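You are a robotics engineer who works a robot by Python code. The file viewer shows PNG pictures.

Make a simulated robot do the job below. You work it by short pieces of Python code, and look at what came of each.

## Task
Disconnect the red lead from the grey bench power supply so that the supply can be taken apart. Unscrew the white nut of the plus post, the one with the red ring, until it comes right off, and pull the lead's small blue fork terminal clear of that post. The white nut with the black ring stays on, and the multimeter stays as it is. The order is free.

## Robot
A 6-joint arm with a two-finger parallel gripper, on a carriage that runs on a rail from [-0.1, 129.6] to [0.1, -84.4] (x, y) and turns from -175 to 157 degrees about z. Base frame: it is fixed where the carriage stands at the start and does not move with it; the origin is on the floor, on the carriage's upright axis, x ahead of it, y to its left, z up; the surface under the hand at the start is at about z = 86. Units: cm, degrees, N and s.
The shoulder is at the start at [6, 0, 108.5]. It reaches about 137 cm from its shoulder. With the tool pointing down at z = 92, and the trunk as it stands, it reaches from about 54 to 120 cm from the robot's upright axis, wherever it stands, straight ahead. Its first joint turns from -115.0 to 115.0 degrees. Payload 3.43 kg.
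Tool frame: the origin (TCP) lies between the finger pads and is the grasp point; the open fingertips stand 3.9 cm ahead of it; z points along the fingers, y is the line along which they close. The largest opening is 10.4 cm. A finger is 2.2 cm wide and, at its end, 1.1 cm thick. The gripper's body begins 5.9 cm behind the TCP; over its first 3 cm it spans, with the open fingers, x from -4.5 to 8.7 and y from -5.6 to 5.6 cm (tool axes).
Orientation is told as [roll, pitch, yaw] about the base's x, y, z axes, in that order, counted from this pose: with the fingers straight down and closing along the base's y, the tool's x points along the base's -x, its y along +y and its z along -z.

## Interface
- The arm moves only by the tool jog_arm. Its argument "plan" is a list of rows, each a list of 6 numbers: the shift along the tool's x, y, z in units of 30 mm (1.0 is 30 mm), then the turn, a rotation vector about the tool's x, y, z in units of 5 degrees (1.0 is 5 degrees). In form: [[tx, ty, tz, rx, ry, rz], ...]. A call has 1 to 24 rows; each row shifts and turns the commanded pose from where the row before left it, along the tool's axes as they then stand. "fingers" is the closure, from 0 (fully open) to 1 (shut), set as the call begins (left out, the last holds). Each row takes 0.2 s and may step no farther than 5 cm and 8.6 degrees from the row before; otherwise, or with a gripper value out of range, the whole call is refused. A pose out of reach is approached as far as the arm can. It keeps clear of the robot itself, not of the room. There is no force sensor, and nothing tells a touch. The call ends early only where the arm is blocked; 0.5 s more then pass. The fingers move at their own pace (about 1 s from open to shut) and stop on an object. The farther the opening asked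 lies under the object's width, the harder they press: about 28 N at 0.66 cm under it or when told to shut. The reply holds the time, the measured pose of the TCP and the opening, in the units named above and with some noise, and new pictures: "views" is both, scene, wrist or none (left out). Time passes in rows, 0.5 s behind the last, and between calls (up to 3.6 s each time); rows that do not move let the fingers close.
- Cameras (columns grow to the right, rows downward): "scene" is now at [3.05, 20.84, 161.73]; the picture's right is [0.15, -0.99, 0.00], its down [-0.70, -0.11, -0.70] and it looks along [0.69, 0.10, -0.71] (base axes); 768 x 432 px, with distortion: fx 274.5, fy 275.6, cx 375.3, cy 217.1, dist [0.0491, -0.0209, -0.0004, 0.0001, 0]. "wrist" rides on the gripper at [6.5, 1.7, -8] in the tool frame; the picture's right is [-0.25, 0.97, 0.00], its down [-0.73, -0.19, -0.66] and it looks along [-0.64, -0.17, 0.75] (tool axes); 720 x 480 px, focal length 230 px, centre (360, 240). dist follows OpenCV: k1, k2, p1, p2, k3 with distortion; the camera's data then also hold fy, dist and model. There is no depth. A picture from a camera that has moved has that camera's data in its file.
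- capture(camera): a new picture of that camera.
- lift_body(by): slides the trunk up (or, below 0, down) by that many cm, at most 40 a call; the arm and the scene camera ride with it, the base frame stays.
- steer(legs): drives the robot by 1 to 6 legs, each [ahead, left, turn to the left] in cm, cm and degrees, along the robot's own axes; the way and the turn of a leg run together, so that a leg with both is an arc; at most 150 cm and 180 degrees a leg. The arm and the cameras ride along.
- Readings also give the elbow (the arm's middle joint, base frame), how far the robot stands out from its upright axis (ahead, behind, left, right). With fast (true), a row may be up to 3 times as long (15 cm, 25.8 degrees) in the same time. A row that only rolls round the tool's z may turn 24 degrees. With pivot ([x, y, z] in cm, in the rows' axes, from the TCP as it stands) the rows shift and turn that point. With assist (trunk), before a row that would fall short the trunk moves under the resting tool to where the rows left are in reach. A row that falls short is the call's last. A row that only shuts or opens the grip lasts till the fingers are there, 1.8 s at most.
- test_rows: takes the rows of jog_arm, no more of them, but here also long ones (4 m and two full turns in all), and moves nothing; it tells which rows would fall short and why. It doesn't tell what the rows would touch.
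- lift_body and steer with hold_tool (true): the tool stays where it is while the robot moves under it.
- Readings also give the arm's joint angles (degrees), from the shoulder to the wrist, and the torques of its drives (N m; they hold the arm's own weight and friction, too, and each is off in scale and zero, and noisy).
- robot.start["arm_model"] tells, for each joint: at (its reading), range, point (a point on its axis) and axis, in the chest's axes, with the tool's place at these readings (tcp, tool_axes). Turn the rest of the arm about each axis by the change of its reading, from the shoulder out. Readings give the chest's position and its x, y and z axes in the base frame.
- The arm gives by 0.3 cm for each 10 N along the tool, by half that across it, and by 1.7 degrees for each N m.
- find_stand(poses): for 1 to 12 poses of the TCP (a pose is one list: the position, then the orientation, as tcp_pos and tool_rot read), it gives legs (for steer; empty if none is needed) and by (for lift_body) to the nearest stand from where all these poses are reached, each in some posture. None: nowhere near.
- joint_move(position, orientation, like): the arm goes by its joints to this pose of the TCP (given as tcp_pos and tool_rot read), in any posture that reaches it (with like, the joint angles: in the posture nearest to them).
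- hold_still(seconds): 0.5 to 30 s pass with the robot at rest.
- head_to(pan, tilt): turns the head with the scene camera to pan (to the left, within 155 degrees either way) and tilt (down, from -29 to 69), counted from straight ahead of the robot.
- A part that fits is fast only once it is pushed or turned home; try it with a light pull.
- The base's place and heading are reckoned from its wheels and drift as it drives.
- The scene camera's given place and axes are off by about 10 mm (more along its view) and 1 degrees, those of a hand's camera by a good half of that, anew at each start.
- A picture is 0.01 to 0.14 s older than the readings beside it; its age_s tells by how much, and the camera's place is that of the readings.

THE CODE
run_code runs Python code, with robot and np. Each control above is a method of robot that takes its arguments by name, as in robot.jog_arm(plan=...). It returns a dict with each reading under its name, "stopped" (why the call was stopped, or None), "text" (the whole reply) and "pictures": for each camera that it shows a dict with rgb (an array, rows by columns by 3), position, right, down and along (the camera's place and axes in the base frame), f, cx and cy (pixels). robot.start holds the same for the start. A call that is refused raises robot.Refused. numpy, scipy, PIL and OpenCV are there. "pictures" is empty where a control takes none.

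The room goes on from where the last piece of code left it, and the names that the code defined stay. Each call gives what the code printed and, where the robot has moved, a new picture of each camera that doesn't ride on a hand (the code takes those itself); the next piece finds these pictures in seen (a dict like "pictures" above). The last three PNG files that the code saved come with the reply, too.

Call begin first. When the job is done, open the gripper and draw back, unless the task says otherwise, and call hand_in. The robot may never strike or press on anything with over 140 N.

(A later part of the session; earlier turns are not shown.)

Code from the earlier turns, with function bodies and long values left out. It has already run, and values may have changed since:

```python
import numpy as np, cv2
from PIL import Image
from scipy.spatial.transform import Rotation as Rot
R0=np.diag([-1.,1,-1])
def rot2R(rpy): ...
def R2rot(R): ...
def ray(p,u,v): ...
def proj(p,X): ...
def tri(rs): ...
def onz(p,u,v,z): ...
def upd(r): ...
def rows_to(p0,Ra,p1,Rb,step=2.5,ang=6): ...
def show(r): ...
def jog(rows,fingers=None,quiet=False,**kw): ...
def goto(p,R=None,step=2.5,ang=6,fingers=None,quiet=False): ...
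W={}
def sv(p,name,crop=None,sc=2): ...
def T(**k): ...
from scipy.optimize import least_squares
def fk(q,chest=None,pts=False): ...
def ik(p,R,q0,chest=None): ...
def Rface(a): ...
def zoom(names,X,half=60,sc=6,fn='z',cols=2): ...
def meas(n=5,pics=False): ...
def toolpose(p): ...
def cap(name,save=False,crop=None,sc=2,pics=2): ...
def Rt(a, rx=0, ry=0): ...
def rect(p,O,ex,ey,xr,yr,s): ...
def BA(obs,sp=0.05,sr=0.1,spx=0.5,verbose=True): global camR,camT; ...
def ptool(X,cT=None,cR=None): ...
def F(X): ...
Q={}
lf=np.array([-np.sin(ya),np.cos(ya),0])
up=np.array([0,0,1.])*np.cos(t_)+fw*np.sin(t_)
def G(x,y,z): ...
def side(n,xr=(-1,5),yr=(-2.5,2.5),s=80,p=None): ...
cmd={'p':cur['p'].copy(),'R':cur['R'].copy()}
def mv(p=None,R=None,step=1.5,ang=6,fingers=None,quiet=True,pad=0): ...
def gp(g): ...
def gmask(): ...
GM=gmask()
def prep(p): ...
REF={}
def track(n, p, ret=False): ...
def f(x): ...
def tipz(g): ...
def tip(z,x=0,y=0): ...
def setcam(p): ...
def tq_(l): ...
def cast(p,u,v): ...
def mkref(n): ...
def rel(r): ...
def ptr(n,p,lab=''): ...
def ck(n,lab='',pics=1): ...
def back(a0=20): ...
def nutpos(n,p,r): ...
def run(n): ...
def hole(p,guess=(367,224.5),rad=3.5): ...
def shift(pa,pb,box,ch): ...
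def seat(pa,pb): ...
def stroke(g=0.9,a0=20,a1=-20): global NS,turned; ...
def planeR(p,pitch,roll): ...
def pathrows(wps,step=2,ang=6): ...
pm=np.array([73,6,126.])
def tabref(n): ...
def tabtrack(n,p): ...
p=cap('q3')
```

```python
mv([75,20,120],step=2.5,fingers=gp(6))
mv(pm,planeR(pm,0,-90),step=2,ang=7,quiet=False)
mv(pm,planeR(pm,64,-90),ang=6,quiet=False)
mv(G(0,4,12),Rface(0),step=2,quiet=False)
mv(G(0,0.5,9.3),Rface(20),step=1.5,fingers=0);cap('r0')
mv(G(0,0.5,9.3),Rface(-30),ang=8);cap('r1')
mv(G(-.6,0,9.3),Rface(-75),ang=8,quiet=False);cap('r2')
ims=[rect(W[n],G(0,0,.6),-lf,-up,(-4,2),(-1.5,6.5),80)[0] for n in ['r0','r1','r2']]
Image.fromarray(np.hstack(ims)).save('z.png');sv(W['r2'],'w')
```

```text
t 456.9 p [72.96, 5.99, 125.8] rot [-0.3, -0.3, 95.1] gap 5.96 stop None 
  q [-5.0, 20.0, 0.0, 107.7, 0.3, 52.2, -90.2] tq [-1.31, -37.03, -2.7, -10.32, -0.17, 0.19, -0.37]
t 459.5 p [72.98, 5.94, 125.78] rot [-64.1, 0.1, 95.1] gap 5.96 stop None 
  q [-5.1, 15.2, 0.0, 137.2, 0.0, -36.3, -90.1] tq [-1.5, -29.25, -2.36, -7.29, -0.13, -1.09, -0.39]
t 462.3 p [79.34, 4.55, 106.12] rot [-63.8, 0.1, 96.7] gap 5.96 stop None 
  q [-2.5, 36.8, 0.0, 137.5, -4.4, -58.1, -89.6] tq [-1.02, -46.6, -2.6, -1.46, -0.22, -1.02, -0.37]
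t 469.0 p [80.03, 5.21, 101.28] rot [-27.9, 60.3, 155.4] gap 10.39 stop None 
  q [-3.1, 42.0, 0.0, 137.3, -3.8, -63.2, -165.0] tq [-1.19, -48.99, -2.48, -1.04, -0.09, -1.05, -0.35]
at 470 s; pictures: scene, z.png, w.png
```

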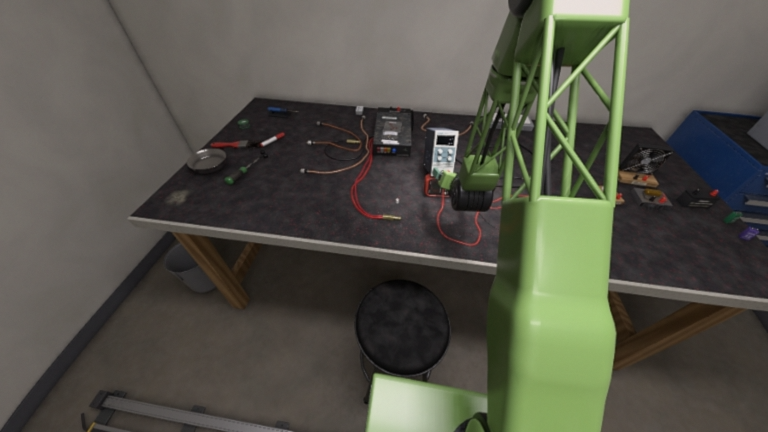

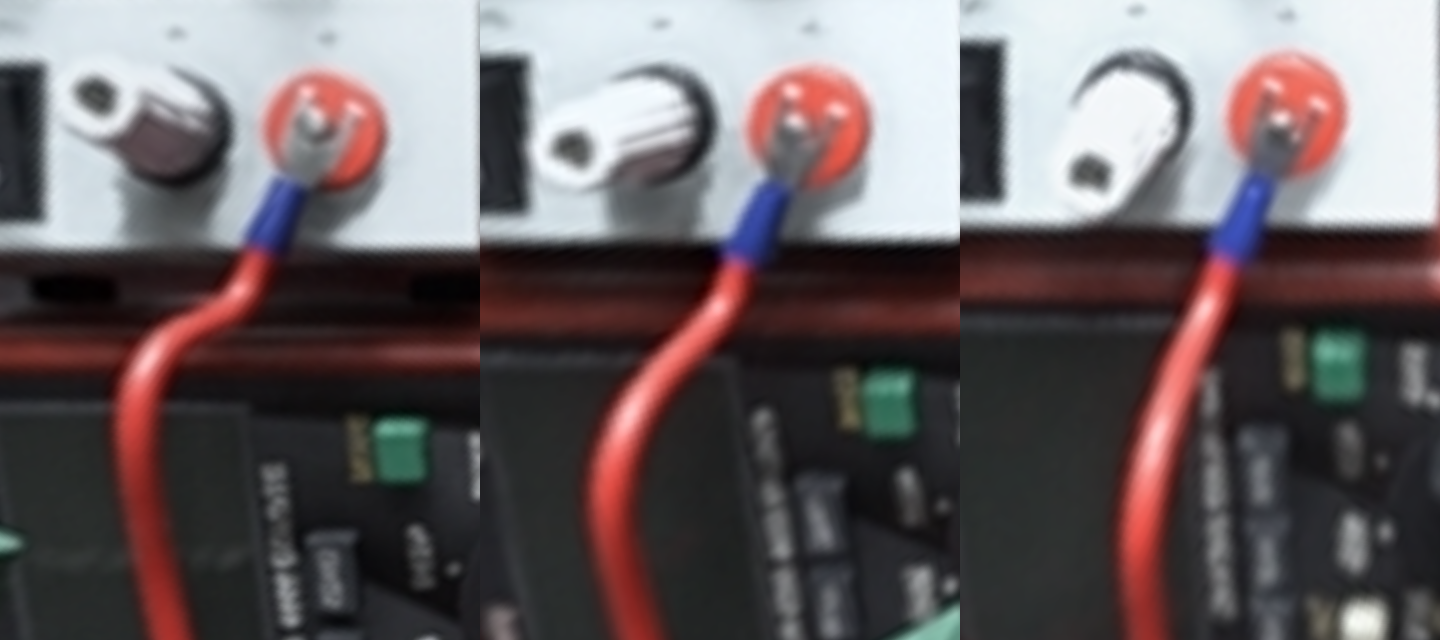

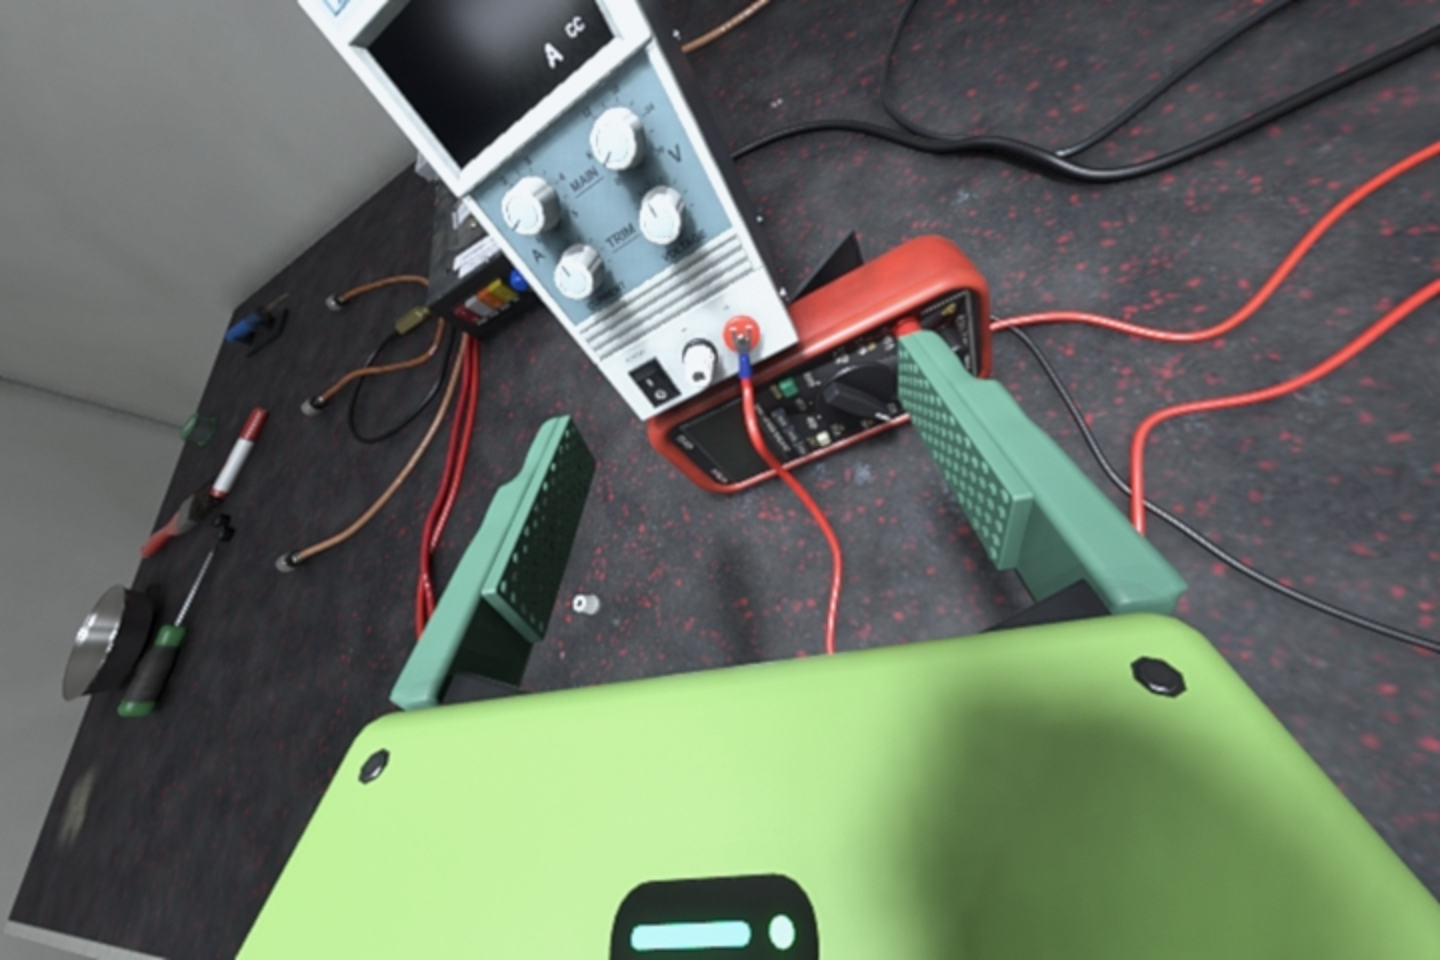

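```python
m3={'+':[(328,37),(811,26),(1287,15)],'-':[(177,34),(661,23),(1136,10)],'m':[(96,95),(572,148),(1088,174)],'pL':[(308,93),(791,92),(1273,88)],'pR':[(355,110),(838,110),(1319,105)],'s0':[(291,184),(778,185),(1264,176)],'s1':[(267,248),(748,257),(1233,256)]}
RN=['r0','r1','r2']
def rr(i,xy):
    X=G(-4+(xy[0]-480*i)/80,1.5-xy[1]/80,.6);o=W[RN[i]]['position'];return o,(X-o)/np.linalg.norm(X-o)
K={}
for k,l in m3.items():
    X,e=tri([rr(i,xy) for i,xy in enumerate(l)]);K[k]=F(X);print(k,K[k],e)
# wire: carve by redness in the three views
def redm(p):
    a=p['rgb'].astype(np.float32);return cv2.distanceTransform(((a[...,0]-a[...,1]>45)).astype(np.uint8),cv2.DIST_L2,5)
wl={0:[(258,275),(240,305),(200,325),(160,350),(138,400),(140,480),(155,570),(170,635)],1:[(738,280),(722,315),(680,355),(640,400),(612,460),(612,540),(638,635)],2:[(1222,280),(1205,325),(1180,370),(1158,430),(1143,500),(1140,570),(1145,635)]}
def dens(i):
    P=np.array(wl[i],float);t=np.linspace(0,len(P)-1,120);return [rr(i,(np.interp(a,range(len(P)),P[:,0]),np.interp(a,range(len(P)),P[:,1]))) for a in t]
D0,D1,D2=dens(0),dens(1),dens(2)
for r0 in D0[::12]:
    best=min(((max(tri([r0,a,b])[1]),i,j) for i,a in list(enumerate(D1))[::3] for j,b in list(enumerate(D2))[::3] if abs(i-j)<25))
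    print(F(tri([r0,D1[best[1]],D2[best[2]]])[0]),best[0])
print([F(W[n]['position']) for n in RN])
```

```text
+ [-0.02   1.149  0.2  ] [0.03, 0.02, 0.05]
- [-1.963  1.193  0.158] [0.04, 0.03, 0.05]
m [-1.96  -0.032  2.104] [0.02, 0.03, 0.03]
pL [-0.133  0.354  0.547] [0.04, 0.01, 0.04]
pR [0.45  0.137 0.542] [0.03, 0.02, 0.04]
s0 [-0.29  -0.784  0.56 ] [0.08, 0.04, 0.1]
s1 [-0.562 -1.631  0.792] [0.02, 0.03, 0.03]
[-0.711 -1.951  0.725] 0.02
[-0.794 -2.236  0.922] 0.02
[-0.924 -2.472  1.255] 0.02
[-1.066 -2.659  1.573] 0.03
[-1.122 -2.902  2.209] 0.02
[-1.159 -3.244  2.532] 0.03
[-1.168 -3.725  2.719] 0.02
[-1.253 -4.346  2.521] 0.03
[-1.254 -5.088  2.273] 0.03
[-1.568 -5.75   1.426] 0.09
[array([ 6.832, -3.676, 18.38 ]), array([ 7.628,  3.051, 18.328]), array([ 3.024,  7.228, 18.245])]
at 470 s; pictures: none, as the robot has not moved
```

```python
AF=-78
def ST(s,t,z): return G(-0.208*s-0.978*t,-0.978*s+0.208*t,z)
S1=G(-.57,-1.62,.68);S0=G(-.29,-.77,.53);MH=G(-1.955,-.035,2.02)
def marks(n,half=40,sc=8,X=None):
    p=W[n];u,v=proj(p,S1 if X is None else X).round().astype(int);o=np.array([u-half,v-half])
    im=cv2.resize((255*(p['rgb'][v-half:v+half,u-half:u+half]/255.)**.75).astype(np.uint8),None,fx=sc,fy=sc,interpolation=cv2.INTER_CUBIC)
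    for X in(S1,S0,MH,G(0,1.12,.08),G(-1.95,1.18,.07)):
        a=((proj(p,X)-o+.5)*sc).astype(int);cv2.drawMarker(im,(int(a[0]),int(a[1])),(0,255,0),cv2.MARKER_CROSS,12,1)
    print(n,'origin',o,'tcp',F(p['tcp']),'cmd',F(cmd['p']),'gap',p['gap'])
    return im
mv(ST(2.42,.26,8),Rface(AF),step=1,fingers=gp(1.25),pad=3)
mv(ST(2.42,.26,5.7),step=.6,quiet=False);cap('t0');a=marks('t0')
mv(ST(2.42,.26,4.5),step=.4);cap('t1');b=marks('t1')
Image.fromarray(np.hstack([a,b])).save('z.png')
```

```text
t 472.5 p [82.08, 5.71, 97.69] rot [-23.4, 61.5, 160.7] gap 1.18 stop None 
  q [-3.3, 45.9, 0.0, 134.5, -3.6, -64.5, -167.8] tq [-1.34, -52.36, -2.46, -0.21, -0.04, -1.12, -0.36]
t0 origin [321 144] tcp [-0.593 -2.466  5.636] cmd [-0.758 -2.313  5.7  ] gap 1.18
t1 origin [321 153] tcp [-0.626 -2.468  4.433] cmd [-0.758 -2.313  4.5  ] gap 1.18
at 476 s; pictures: scene, z.png
```

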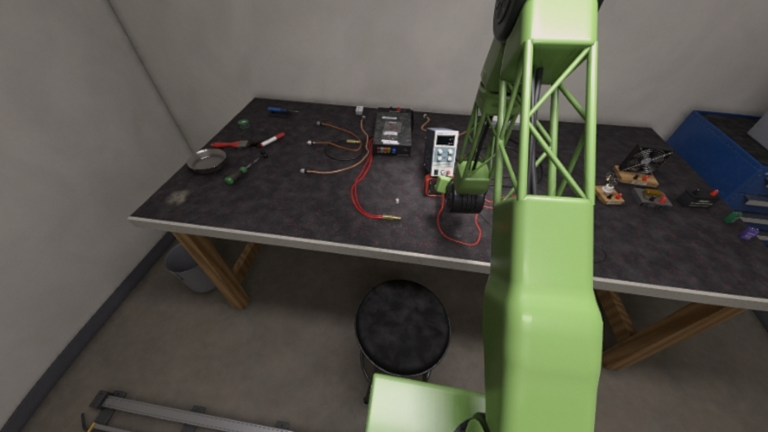

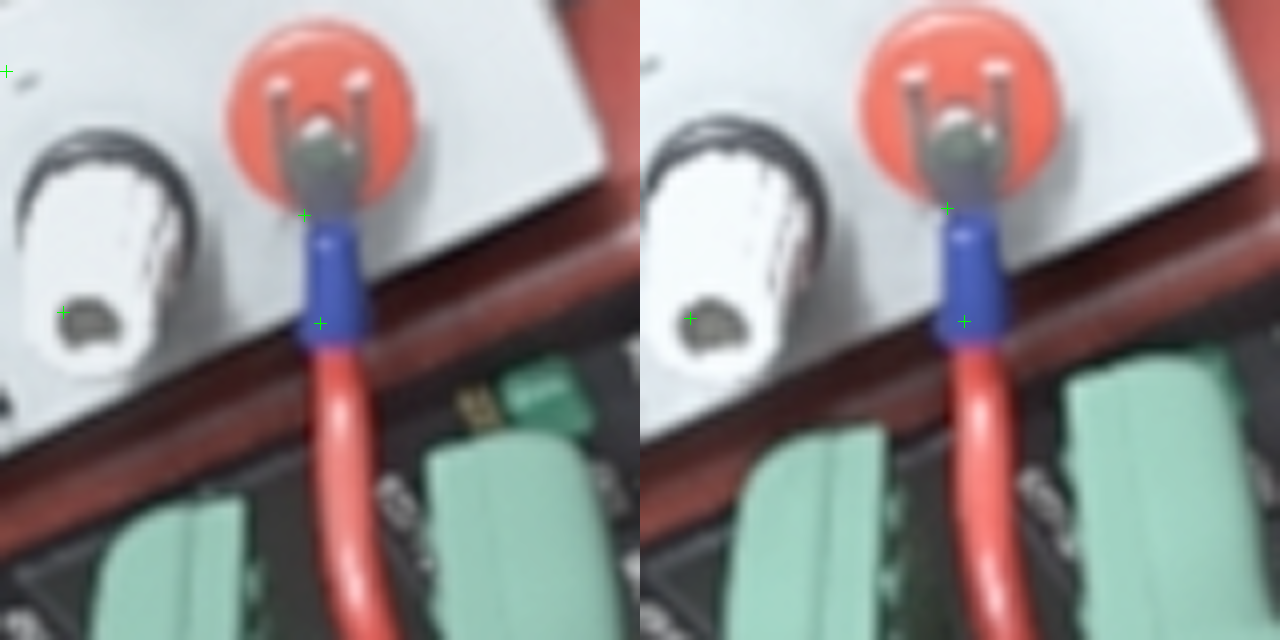

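```python
FE={k:Q[k] for k in['kUL','kUR','kLL','kLR','bV','bA','+','-','m','V','A']}
FE['BR']=G(1.93,-1.5,.05);FE['BL']=G(-6.05,-1.5,.05);FE['sw']=G(-4.35,-.1,.1);FE['vr']=G(1.7,2.0,.0);FE['vl']=G(-5.8,2.0,0)
def locate(n,ref='e10',verbose=False):
    p=W[n];s=40;O=[]
    for k,X in FE.items():
        h=.6 if k not in('+','-') else .3
        a=rect(W[ref],X,-lf,-up,(-h,h+1e-6),(-h,h+1e-6),s)[0];b,u,v=rect(p,X,-lf,-up,(-h-.4,h+.4+1e-6),(-h-.4,h+.4+1e-6),s)
        if u.min()<0 or v.min()<0 or u.max()>719 or GM[v.astype(int).clip(0,479),u.astype(int).clip(0,719)].mean()>.5: continue
        m=cv2.matchTemplate(b.astype(np.float32).mean(2),a.astype(np.float32).mean(2),cv2.TM_CCOEFF_NORMED);_,mx,_,(i,j)=cv2.minMaxLoc(m)
        if mx>.7: O.append((k,X,proj(p,X-lf*(i/s-.4)-up*(j/s-.4))))
    X=np.array([o[1] for o in O]);UV=np.array([o[2] for o in O]);M=np.c_[p['right'],p['down'],p['along']];piv=p['tcp']
    def f(x):
        d=(Rot.from_rotvec(np.radians(x[3:])).inv().apply(X-piv-x[:3])+piv-p['position'])@M;return np.r_[((229.9*d[:,:2]/d[:,2:]+[359.5,239.5]-UV)/.5).ravel(),x[3:]/.3]
    s_=least_squares(f,np.zeros(6),loss='soft_l1');x=s_.x
    p['tcp']=piv+x[:3];p['R']=Rot.from_rotvec(np.radians(x[3:])).as_matrix()@p['R'];setcam(p)
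    print(n,[o[0] for o in O],'rms px',round(s_.fun[:-3].std()*.5,2),'tcp(face)',F(p['tcp']),'drot',x[3:])
    return F(p['tcp'])
for n in['r1','r2','t0','t1']: locate(n)
Image.fromarray(np.hstack([marks('t0'),marks('t1')])).save('z.png')
```

```text
r1 ['kUL', 'kUR', 'kLL', 'kLR', 'bV', '+', '-', 'V', 'A', 'BR', 'BL', 'sw', 'vr'] rms px 0.39 tcp(face) [0.041 0.535 9.182] drot [ 0.078  0.139 -0.07 ]
r2 ['kUL', 'kUR', 'kLL', 'kLR', 'bV', 'bA', '+', '-', 'm', 'BR', 'sw', 'vr', 'vl'] rms px 1.14 tcp(face) [-0.5    0.024  9.153] drot [0.042 0.055 0.156]
t0 ['kUL', 'kLL', 'kLR', 'bA', '+', '-', 'm', 'BR', 'BL', 'sw', 'vr', 'vl'] rms px 2.21 tcp(face) [-0.71  -2.232  5.588] drot [-0.017  0.431  0.066]
t1 ['kUL', 'kLL', 'kLR', 'bA', '+', '-', 'm', 'BR', 'BL', 'sw', 'vr', 'vl'] rms px 2.49 tcp(face) [-0.68  -2.256  4.464] drot [0.009 0.217 0.086]
t0 origin [324 146] tcp [-0.71  -2.232  5.588] cmd [-0.758 -2.313  4.5  ] gap 1.18
t1 origin [323 155] tcp [-0.68  -2.256  4.464] cmd [-0.758 -2.313  4.5  ] gap 1.18
at 476 s; pictures: z.png
```

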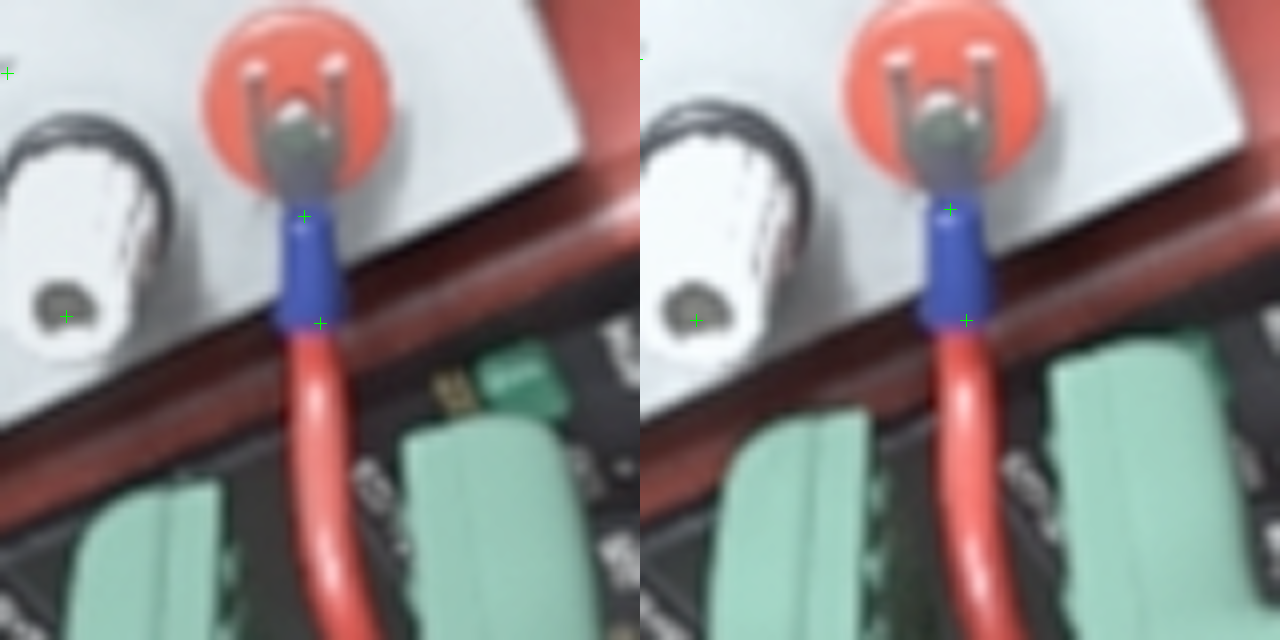

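```python
for k in('vl','vr','BL'): FE.pop(k)
SS,TT_=2.45,.32
mv(ST(SS,TT_,3.5),step=.3);cap('t2');locate('t2');a=marks('t2')
mv(ST(SS,TT_,2.95),step=.15);cap('t3');locate('t3');b=marks('t3');print(W['t2']['tq'],W['t3']['tq'])
Image.fromarray(np.hstack([a,b])).save('z.png')
```

```text
t2 ['kUL', 'kLL', 'kLR', 'bA', '+', '-', 'm', 'BR', 'sw'] rms px 3.51 tcp(face) [-0.691 -2.307  3.488] drot [-0.112  0.348  0.016]
t2 origin [323 162] tcp [-0.691 -2.307  3.488] cmd [-0.823 -2.33   3.5  ] gap 1.18
t3 ['kUL', 'kLL', 'kLR', 'bA', '+', '-', 'BR', 'sw'] rms px 3.55 tcp(face) [-0.705 -2.324  2.964] drot [-0.066  0.273 -0.001]
t3 origin [324 167] tcp [-0.705 -2.324  2.964] cmd [-0.823 -2.33   2.95 ] gap 1.18
[-1.05, -52.5, -2.3, -0.92, -0.1, -1.13, -0.37] [-1.14, -53.07, -2.41, -0.42, -0.1, -1.06, -0.35]
at 480 s; pictures: scene, z.png
```

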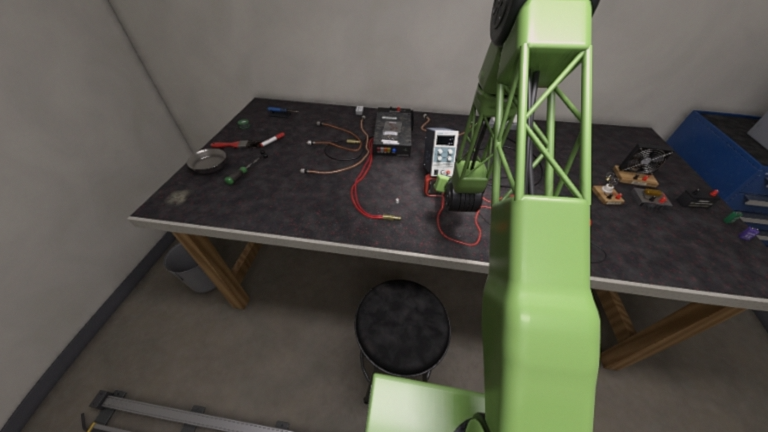

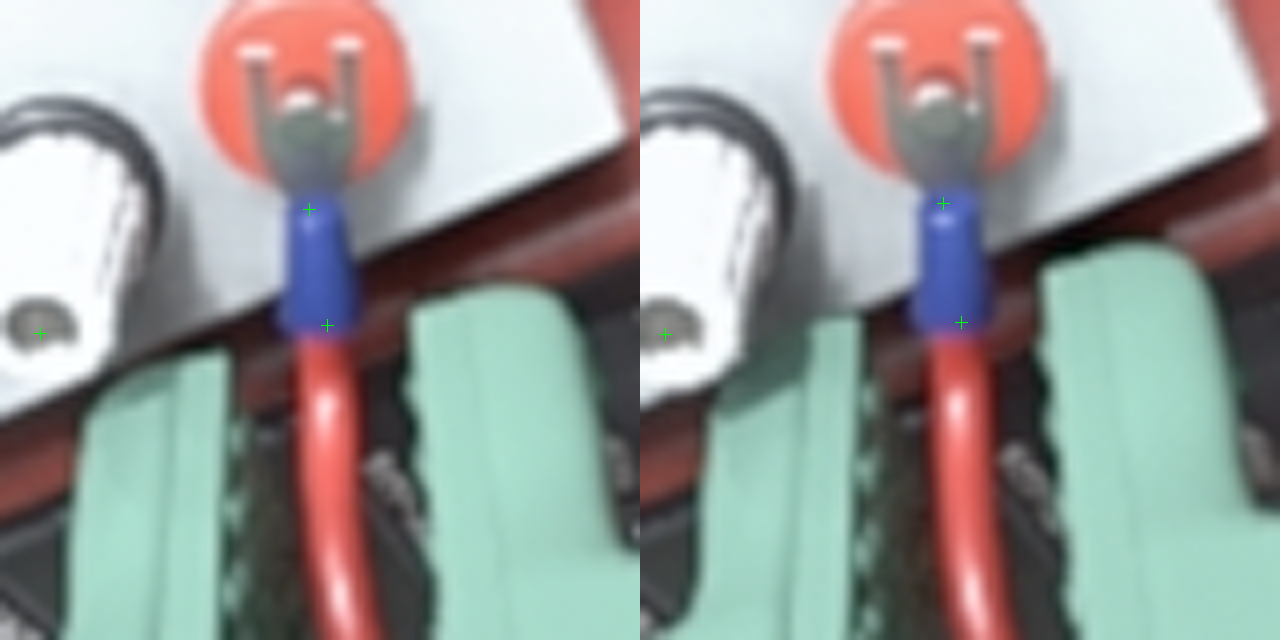

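```python
SS=2.42
mv(ST(SS,TT_,2.58),step=.12);p=cap('u0');locate('u0');a=marks('u0');print(mkref('u0'),p['tq'])
mv(fingers=gp(0.75),pad=1);p=cap('u1',pics=1);ptr('u0',p,'near');print(p['tq'])
mv(fingers=gp(0.15),pad=2);p=cap('u2');ptr('u0',p,'shut');print(p['tq'])
ims=[cv2.resize(W[n]['rgb'][160:250,320:410],None,fx=6,fy=6,interpolation=cv2.INTER_CUBIC) for n in['u0','u1','u2']]
Image.fromarray(np.hstack(ims)).save('z.png');sv(p,'w')
```

```text
u0 ['kUL', 'kLL', 'kLR', 'bA', '+', '-', 'BR', 'sw'] rms px 3.97 tcp(face) [-0.703 -2.275  2.546] drot [-0.045  0.131 -0.076]
u0 origin [324 172] tcp [-0.703 -2.275  2.546] cmd [-0.816 -2.3    2.58 ] gap 1.18
{'s': 45, 'm': 39, 't': 150} [-1.18, -53.44, -2.79, -0.88, -0.06, -1.03, -0.37]
near     g0.65 | hand/sup  0.01  0.01  0.03 -0.01 -0.00  0.00 | sup -0.01 -0.01 -0.04 | met  0.01 -0.01 -0.00  0.01  0.00 -0.00
[-1.27, -53.56, -2.57, -0.89, -0.14, -1.05, -0.33]
shut     g0.55 | hand/sup -0.01  0.01  0.03 -0.02  0.00  0.00 | sup -0.01 -0.01 -0.04 | met -0.00 -0.02 -0.05 -0.00 -0.01  0.00
[-0.92, -53.53, -2.54, -0.93, -0.11, -1.04, -0.37]
at 485 s; pictures: scene, z.png, w.png
```

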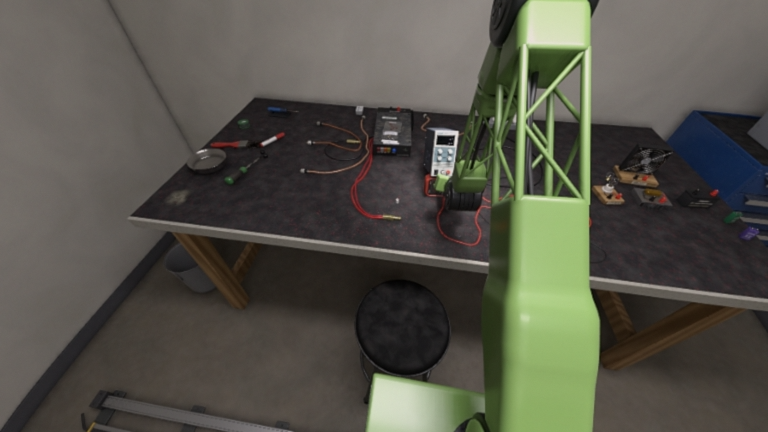

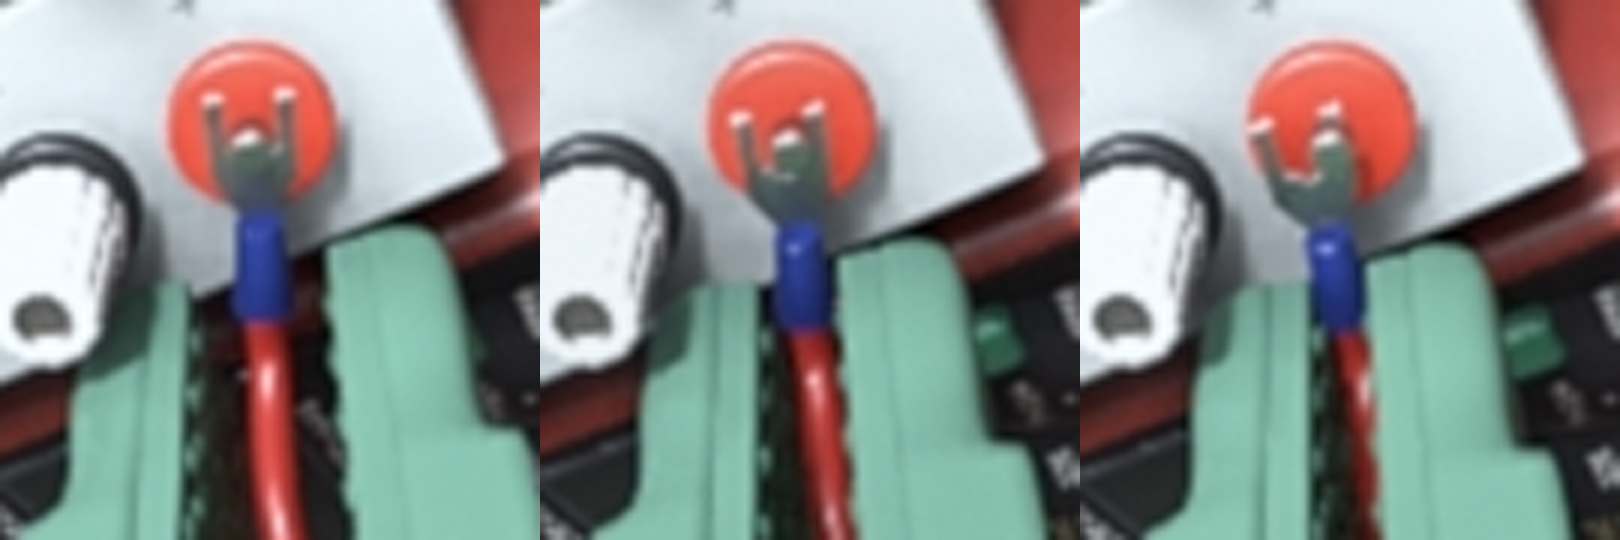

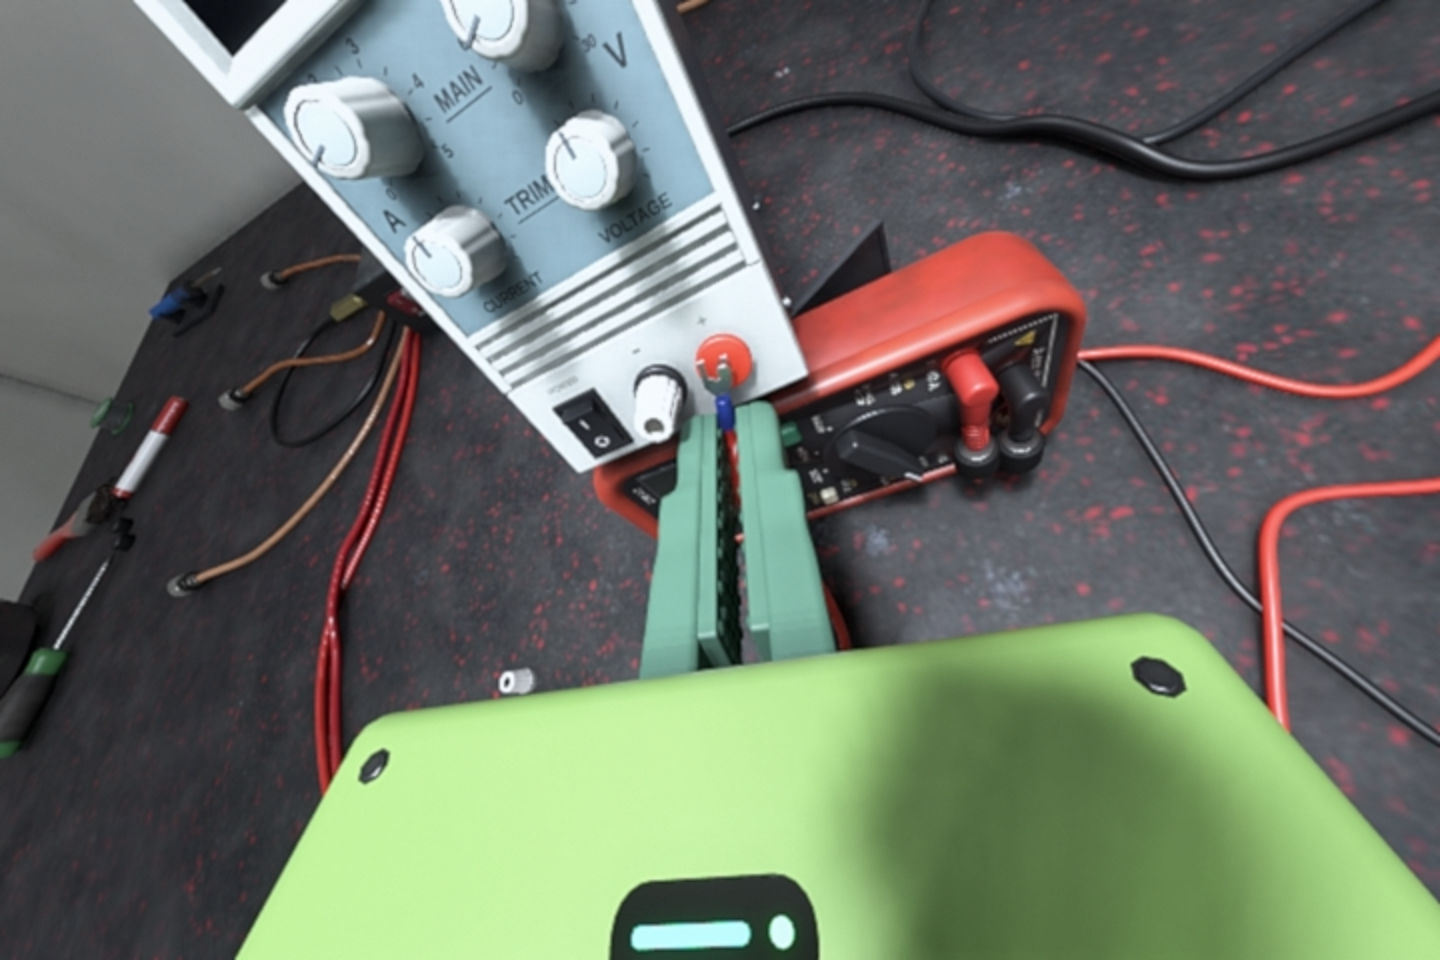

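```python
for i,(ds,dz) in enumerate([(.2,.04),(.5,.1),(1.0,.25)]):
    mv(ST(SS+ds,TT_,2.58+dz),step=.1);p=cap('v%d'%i,pics=1);r=ptr('u0',p,'pull %.1f'%ds);print(p['tq'])
    if i<2 and np.abs(rel(r)[0][:3]).max()>.6: print('supply moves');break
ims=[cv2.resize(W[n]['rgb'][150:240,320:410],None,fx=6,fy=6,interpolation=cv2.INTER_CUBIC) for n in['v0','v1','v2'] if n in W]
Image.fromarray(np.hstack(ims)).save('z.png')
```

```text
pull 0.2 g0.49 | hand/sup  0.03 -2.16 -0.11  0.07 -0.01  0.02 | sup -0.01 -0.00  0.03 | met -0.04 -0.38 -0.73 -0.00 -0.30 -0.03
[-1.12, -53.82, -2.44, -0.68, -0.12, -1.01, -0.37]
pull 0.5 g0.49 | hand/sup -0.83 -4.77  0.67  0.15  0.16  0.04 | sup -0.11 -0.01  0.19 | met  0.08 -0.75 -1.55 -0.20 -0.41 -0.10
[-1.1, -53.34, -2.56, -0.62, -0.06, -1.01, -0.35]
pull 1.0 g0.49 | hand/sup  4.20 -1.75  4.74 -0.26  1.73  0.34 | sup -6.12 -7.25 -2.91 | met -0.91 -4.07 -2.16  1.09 -1.30  0.44
[-1.23, -53.55, -2.54, -0.45, -0.09, -1.04, -0.37]
at 490 s; pictures: scene, z.png
```

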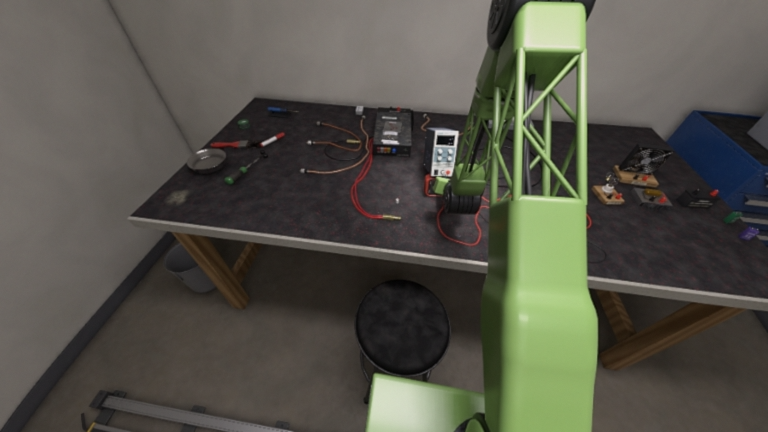

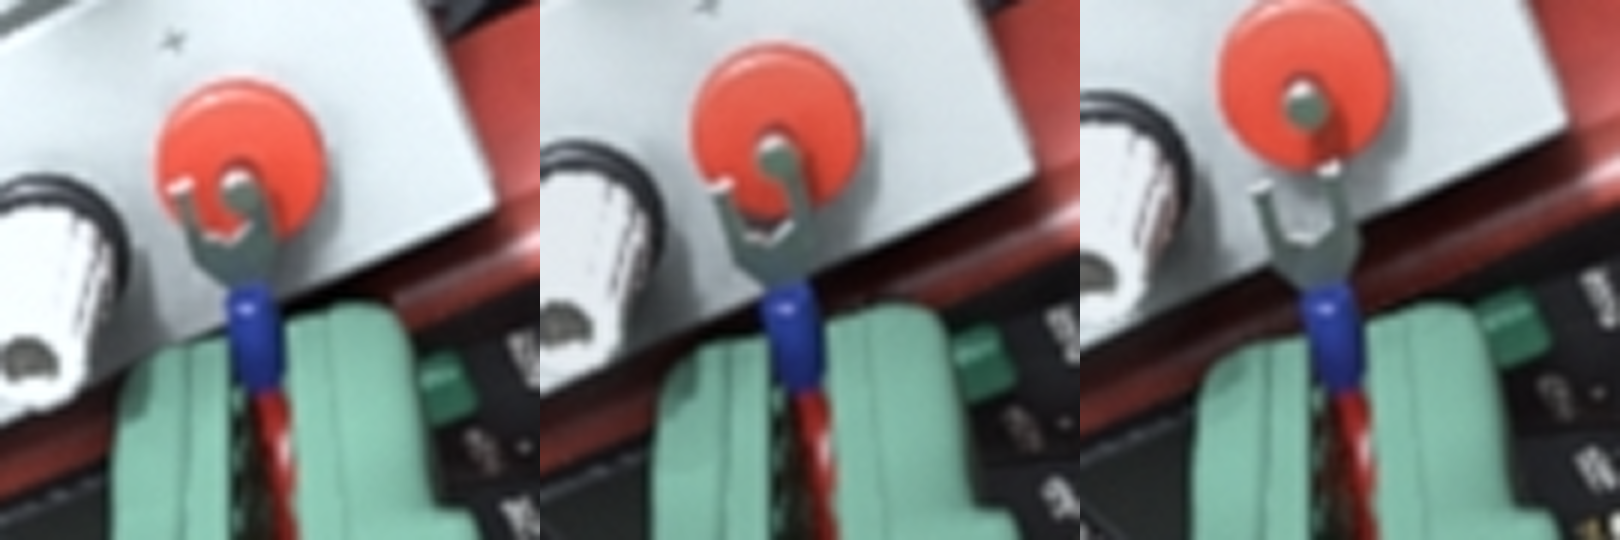

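```python
mv(ST(SS+1.3,TT_+.2,6.0),step=.5);p=cap('v3');sv(p,'w');print(p['gap'],cmd['p'])
q=p['q']
def Rlay(pit,az,roll): return Rot.from_euler('z',az,degrees=True).as_matrix()@Rot.from_euler('y',-pit,degrees=True).as_matrix()@R0@Rot.from_euler('z',roll,degrees=True).as_matrix()
for P,R in[([80,10,95],Rlay(50,9,-166)),([80,14,92],Rlay(38,12,-165)),([80,15,89],Rlay(33,12,-165))]:
    q,c=ik(np.array(P),R,q);print(P,q,c,np.degrees(Rot.from_matrix(cmd['R'].T@R).magnitude()),R[:,0],R[:,2])
```

```text
0.49 [81.273  6.061 96.928]
[80, 10, 95] [  -7.369   44.448    0.     133.127   -1.692  -47.588 -165.909] 0.0 14.14181260865839 [ 0.654 -0.141  0.743] [ 0.757  0.12  -0.643]
[80, 14, 92] [ -10.48    45.01     0.     128.259   -1.802  -31.283 -164.66 ] 0.0 26.298508987010766 [ 0.798 -0.095  0.595] [ 0.602  0.128 -0.788]
[80, 15, 89] [ -11.399   47.103    0.     126.056   -0.741  -26.171 -164.841] 0.0 31.22859601209708 [ 0.846 -0.085  0.526] [ 0.533  0.113 -0.839]
at 493 s; pictures: scene, w.png
```

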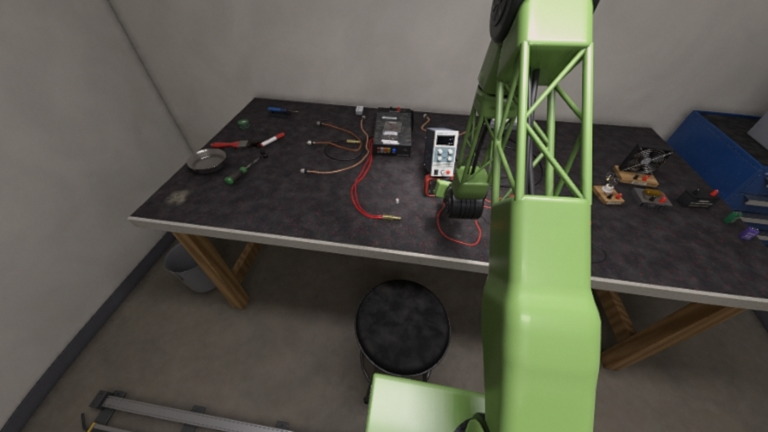

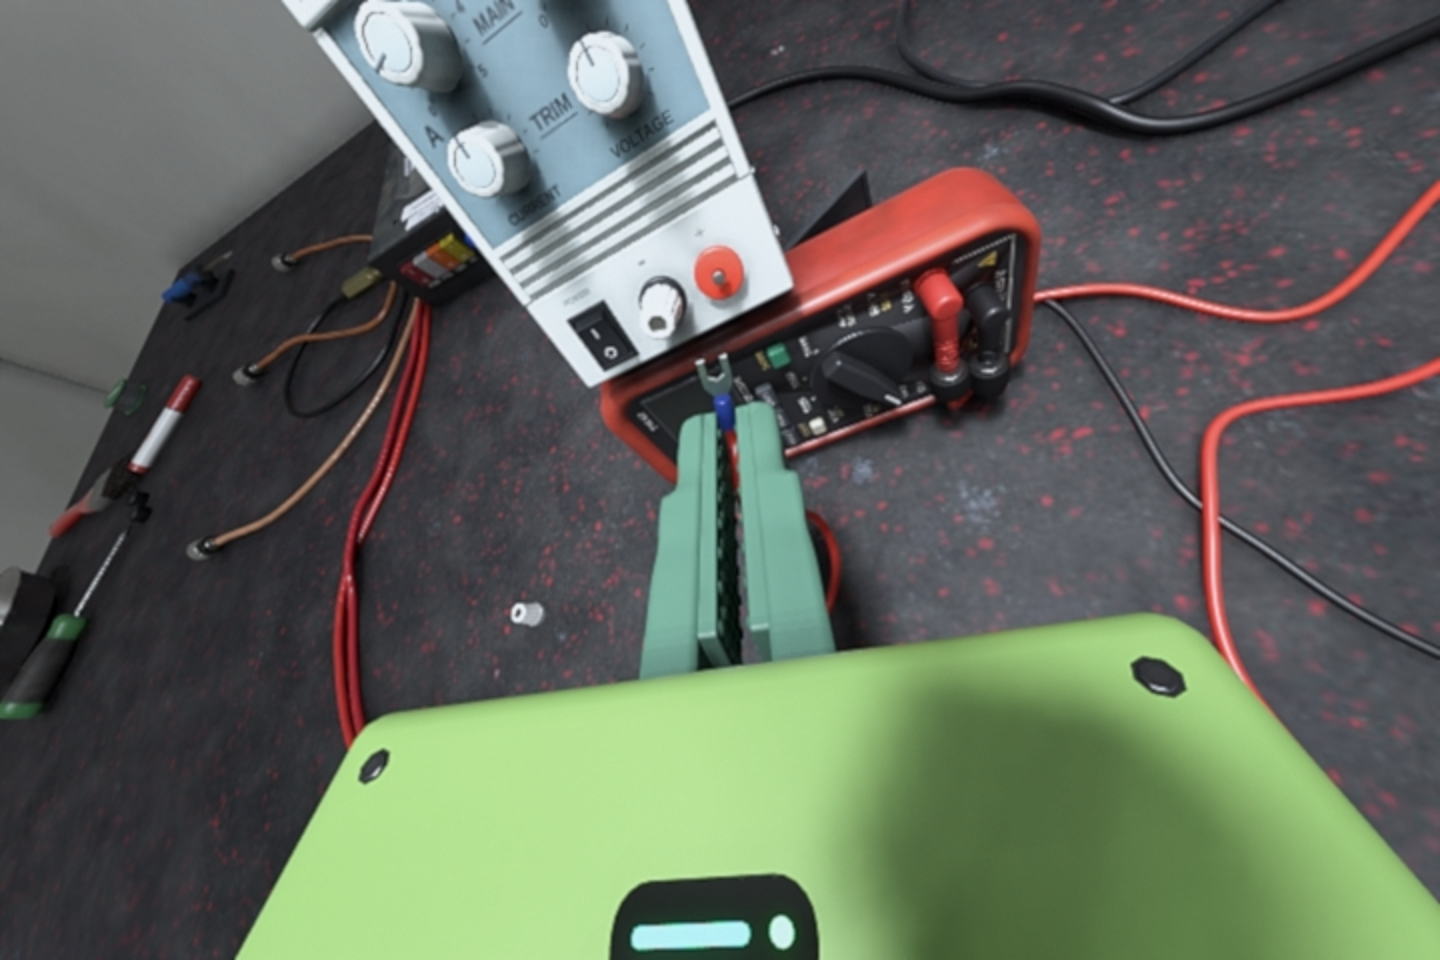

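```python
wps=[(np.array([79.5,10,95.]),Rlay(52,9,-166)),(np.array([79,14.5,92.5]),Rlay(38,12,-165)),(np.array([79,16,90.5]),Rlay(26,12.3,-165))]
box=np.array([[x,y,z] for x in np.linspace(-4.5,8.7,6) for y in np.linspace(-6.8,6.8,8) for z in(-5.9,-9,-12)]+[[11,1.5,-9],[10,4,-9],[10,-1,-9]])
obst=np.array([G(x,y,2.1) for x in np.linspace(-4.5,0.6,8) for y in np.linspace(-.6,8,12)]+[G(x,y,0) for x in np.linspace(-6.1,2,8) for y in np.linspace(-1.6,14.5,16)]+[[86.5,y,94.7] for y in np.arange(-4,14.)])
q=W['v3']['q']
for P,R in wps:
    B=P+box@R.T;q,c=ik(P,R,q);print(q,c,'clear',np.linalg.norm(B[:,None]-obst[None],axis=2).min().round(1),'low',B[:,2].min().round(1))
for P,R in wps[:2]: mv(P,R,step=.8,ang=3,quiet=False)
p=cap('v4');sv(p,'w')
```

```text
[  -7.42    44.902    0.     134.335   -1.596  -51.249 -165.975] 0.0 clear 8.2 low 93.9
[ -11.11    44.367    0.     129.377   -1.04   -31.756 -164.819] 0.0 clear 4.7 low 93.4
[ -12.411   44.974    0.     124.134    0.189  -15.119 -165.085] 0.0 clear 1.8 low 93.1
t 494.4 p [79.42, 10.03, 94.79] rot [-17.4, 49.7, 166.7] gap 0.49 stop None 
  q [-7.4, 45.0, 0.0, 134.4, -1.7, -51.3, -165.7] tq [-1.25, -51.88, -2.52, -0.51, -0.17, -0.87, -0.31]
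t 496.3 p [78.92, 14.42, 92.36] rot [-11.3, 36.5, 173.3] gap 0.49 stop None 
  q [-11.1, 44.5, 0.0, 129.3, -0.8, -31.7, -165.0] tq [-1.26, -51.49, -2.43, -1.04, 0.0, -0.76, -0.31]
at 497 s; pictures: scene, w.png
```

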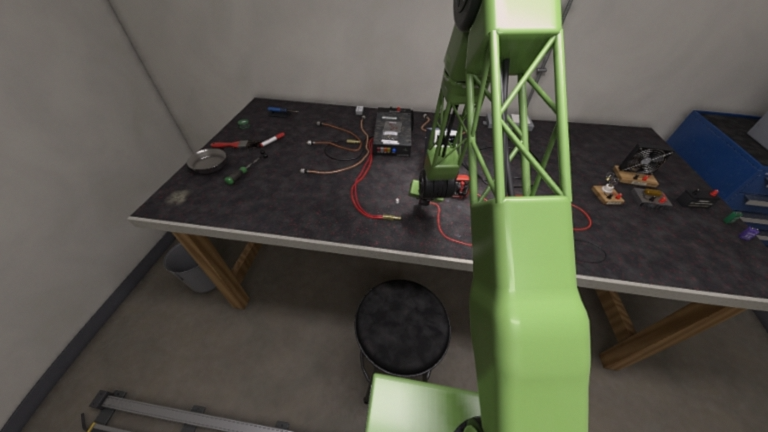

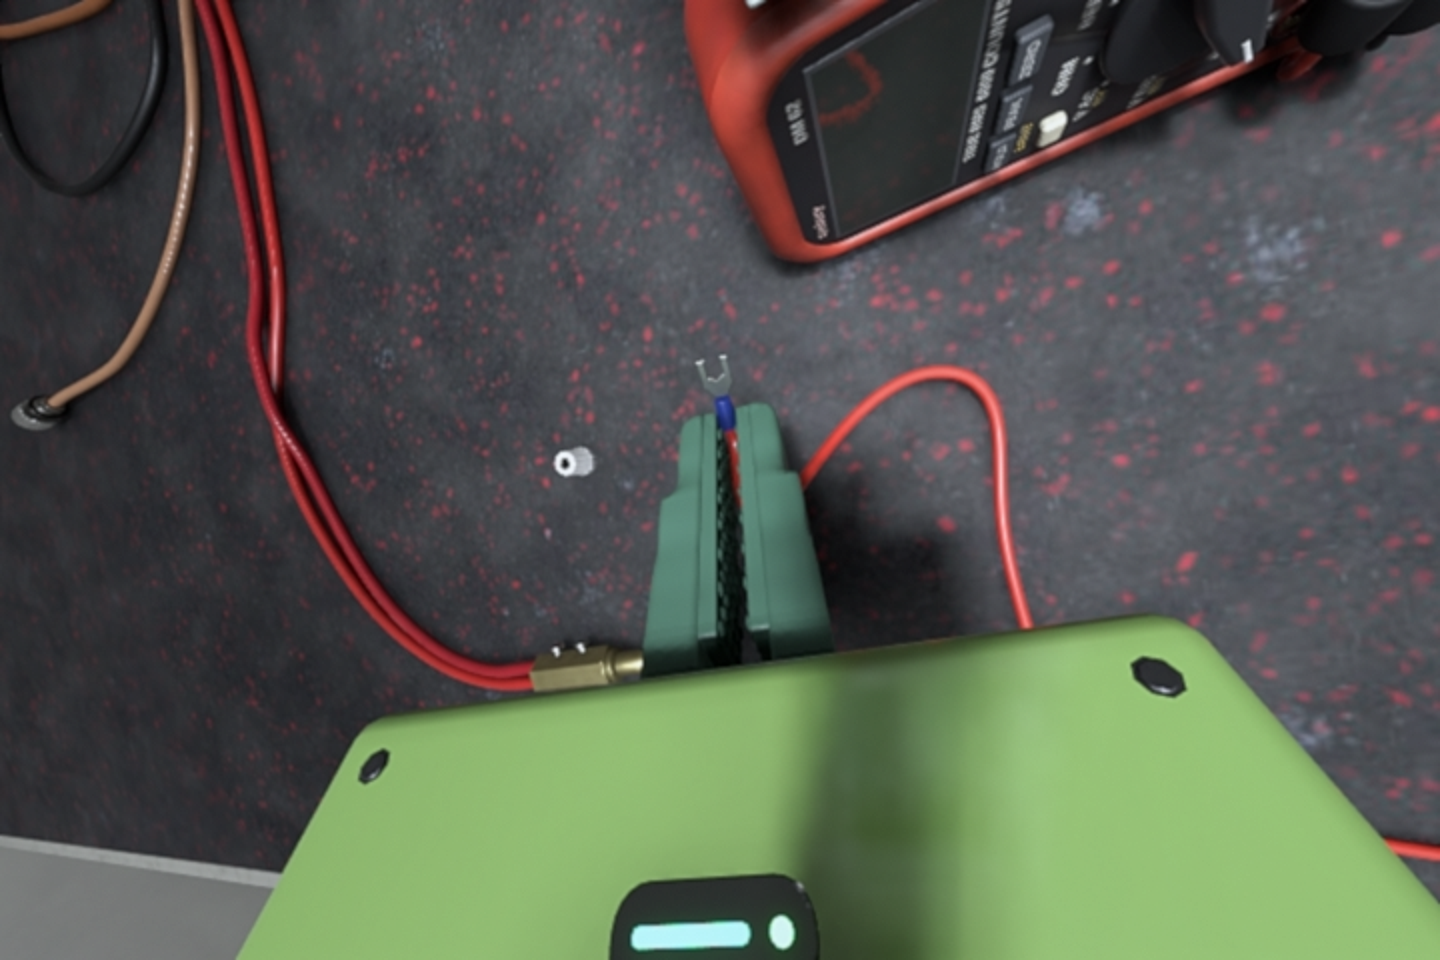

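```python
Rl=Rlay(32,11.5,-165);P=np.array([77.3,14.5,89.35]);B=P+box@Rl.T
print(ik(P,Rl,W['v4']['q']),'clear',np.linalg.norm(B[:,None]-obst[None],axis=2).min().round(1),'low',B[:,2].min().round(1))
mv([77.3,14.5,90.6],Rl,step=.6,ang=3,quiet=False)
mv(P,step=.3,quiet=False);p=cap('v5');sv(p,'w');print(p['tcp'])
```

```text
(array([ -11.536,   46.14 ,    0.   ,  129.158,    0.042,  -27.309,
       -165.009]), np.float64(0.0)) clear 4.1 low 91.1
t 498.7 p [77.24, 14.53, 90.27] rot [-9.4, 30.7, 173.8] gap 0.49 stop None 
  q [-11.4, 45.1, 0.0, 129.1, -0.4, -26.2, -164.5] tq [-1.2, -52.65, -2.24, -1.87, -0.1, -0.47, -0.38]
t 499.9 p [77.29, 14.54, 89.27] rot [-9.4, 30.7, 173.8] gap 0.49 stop None 
  q [-11.5, 46.2, 0.0, 129.1, -0.4, -27.4, -164.6] tq [-1.12, -53.35, -2.52, -1.11, -0.1, -0.52, -0.37]
[77.278 14.554 89.244]
at 501 s; pictures: scene, w.png
```

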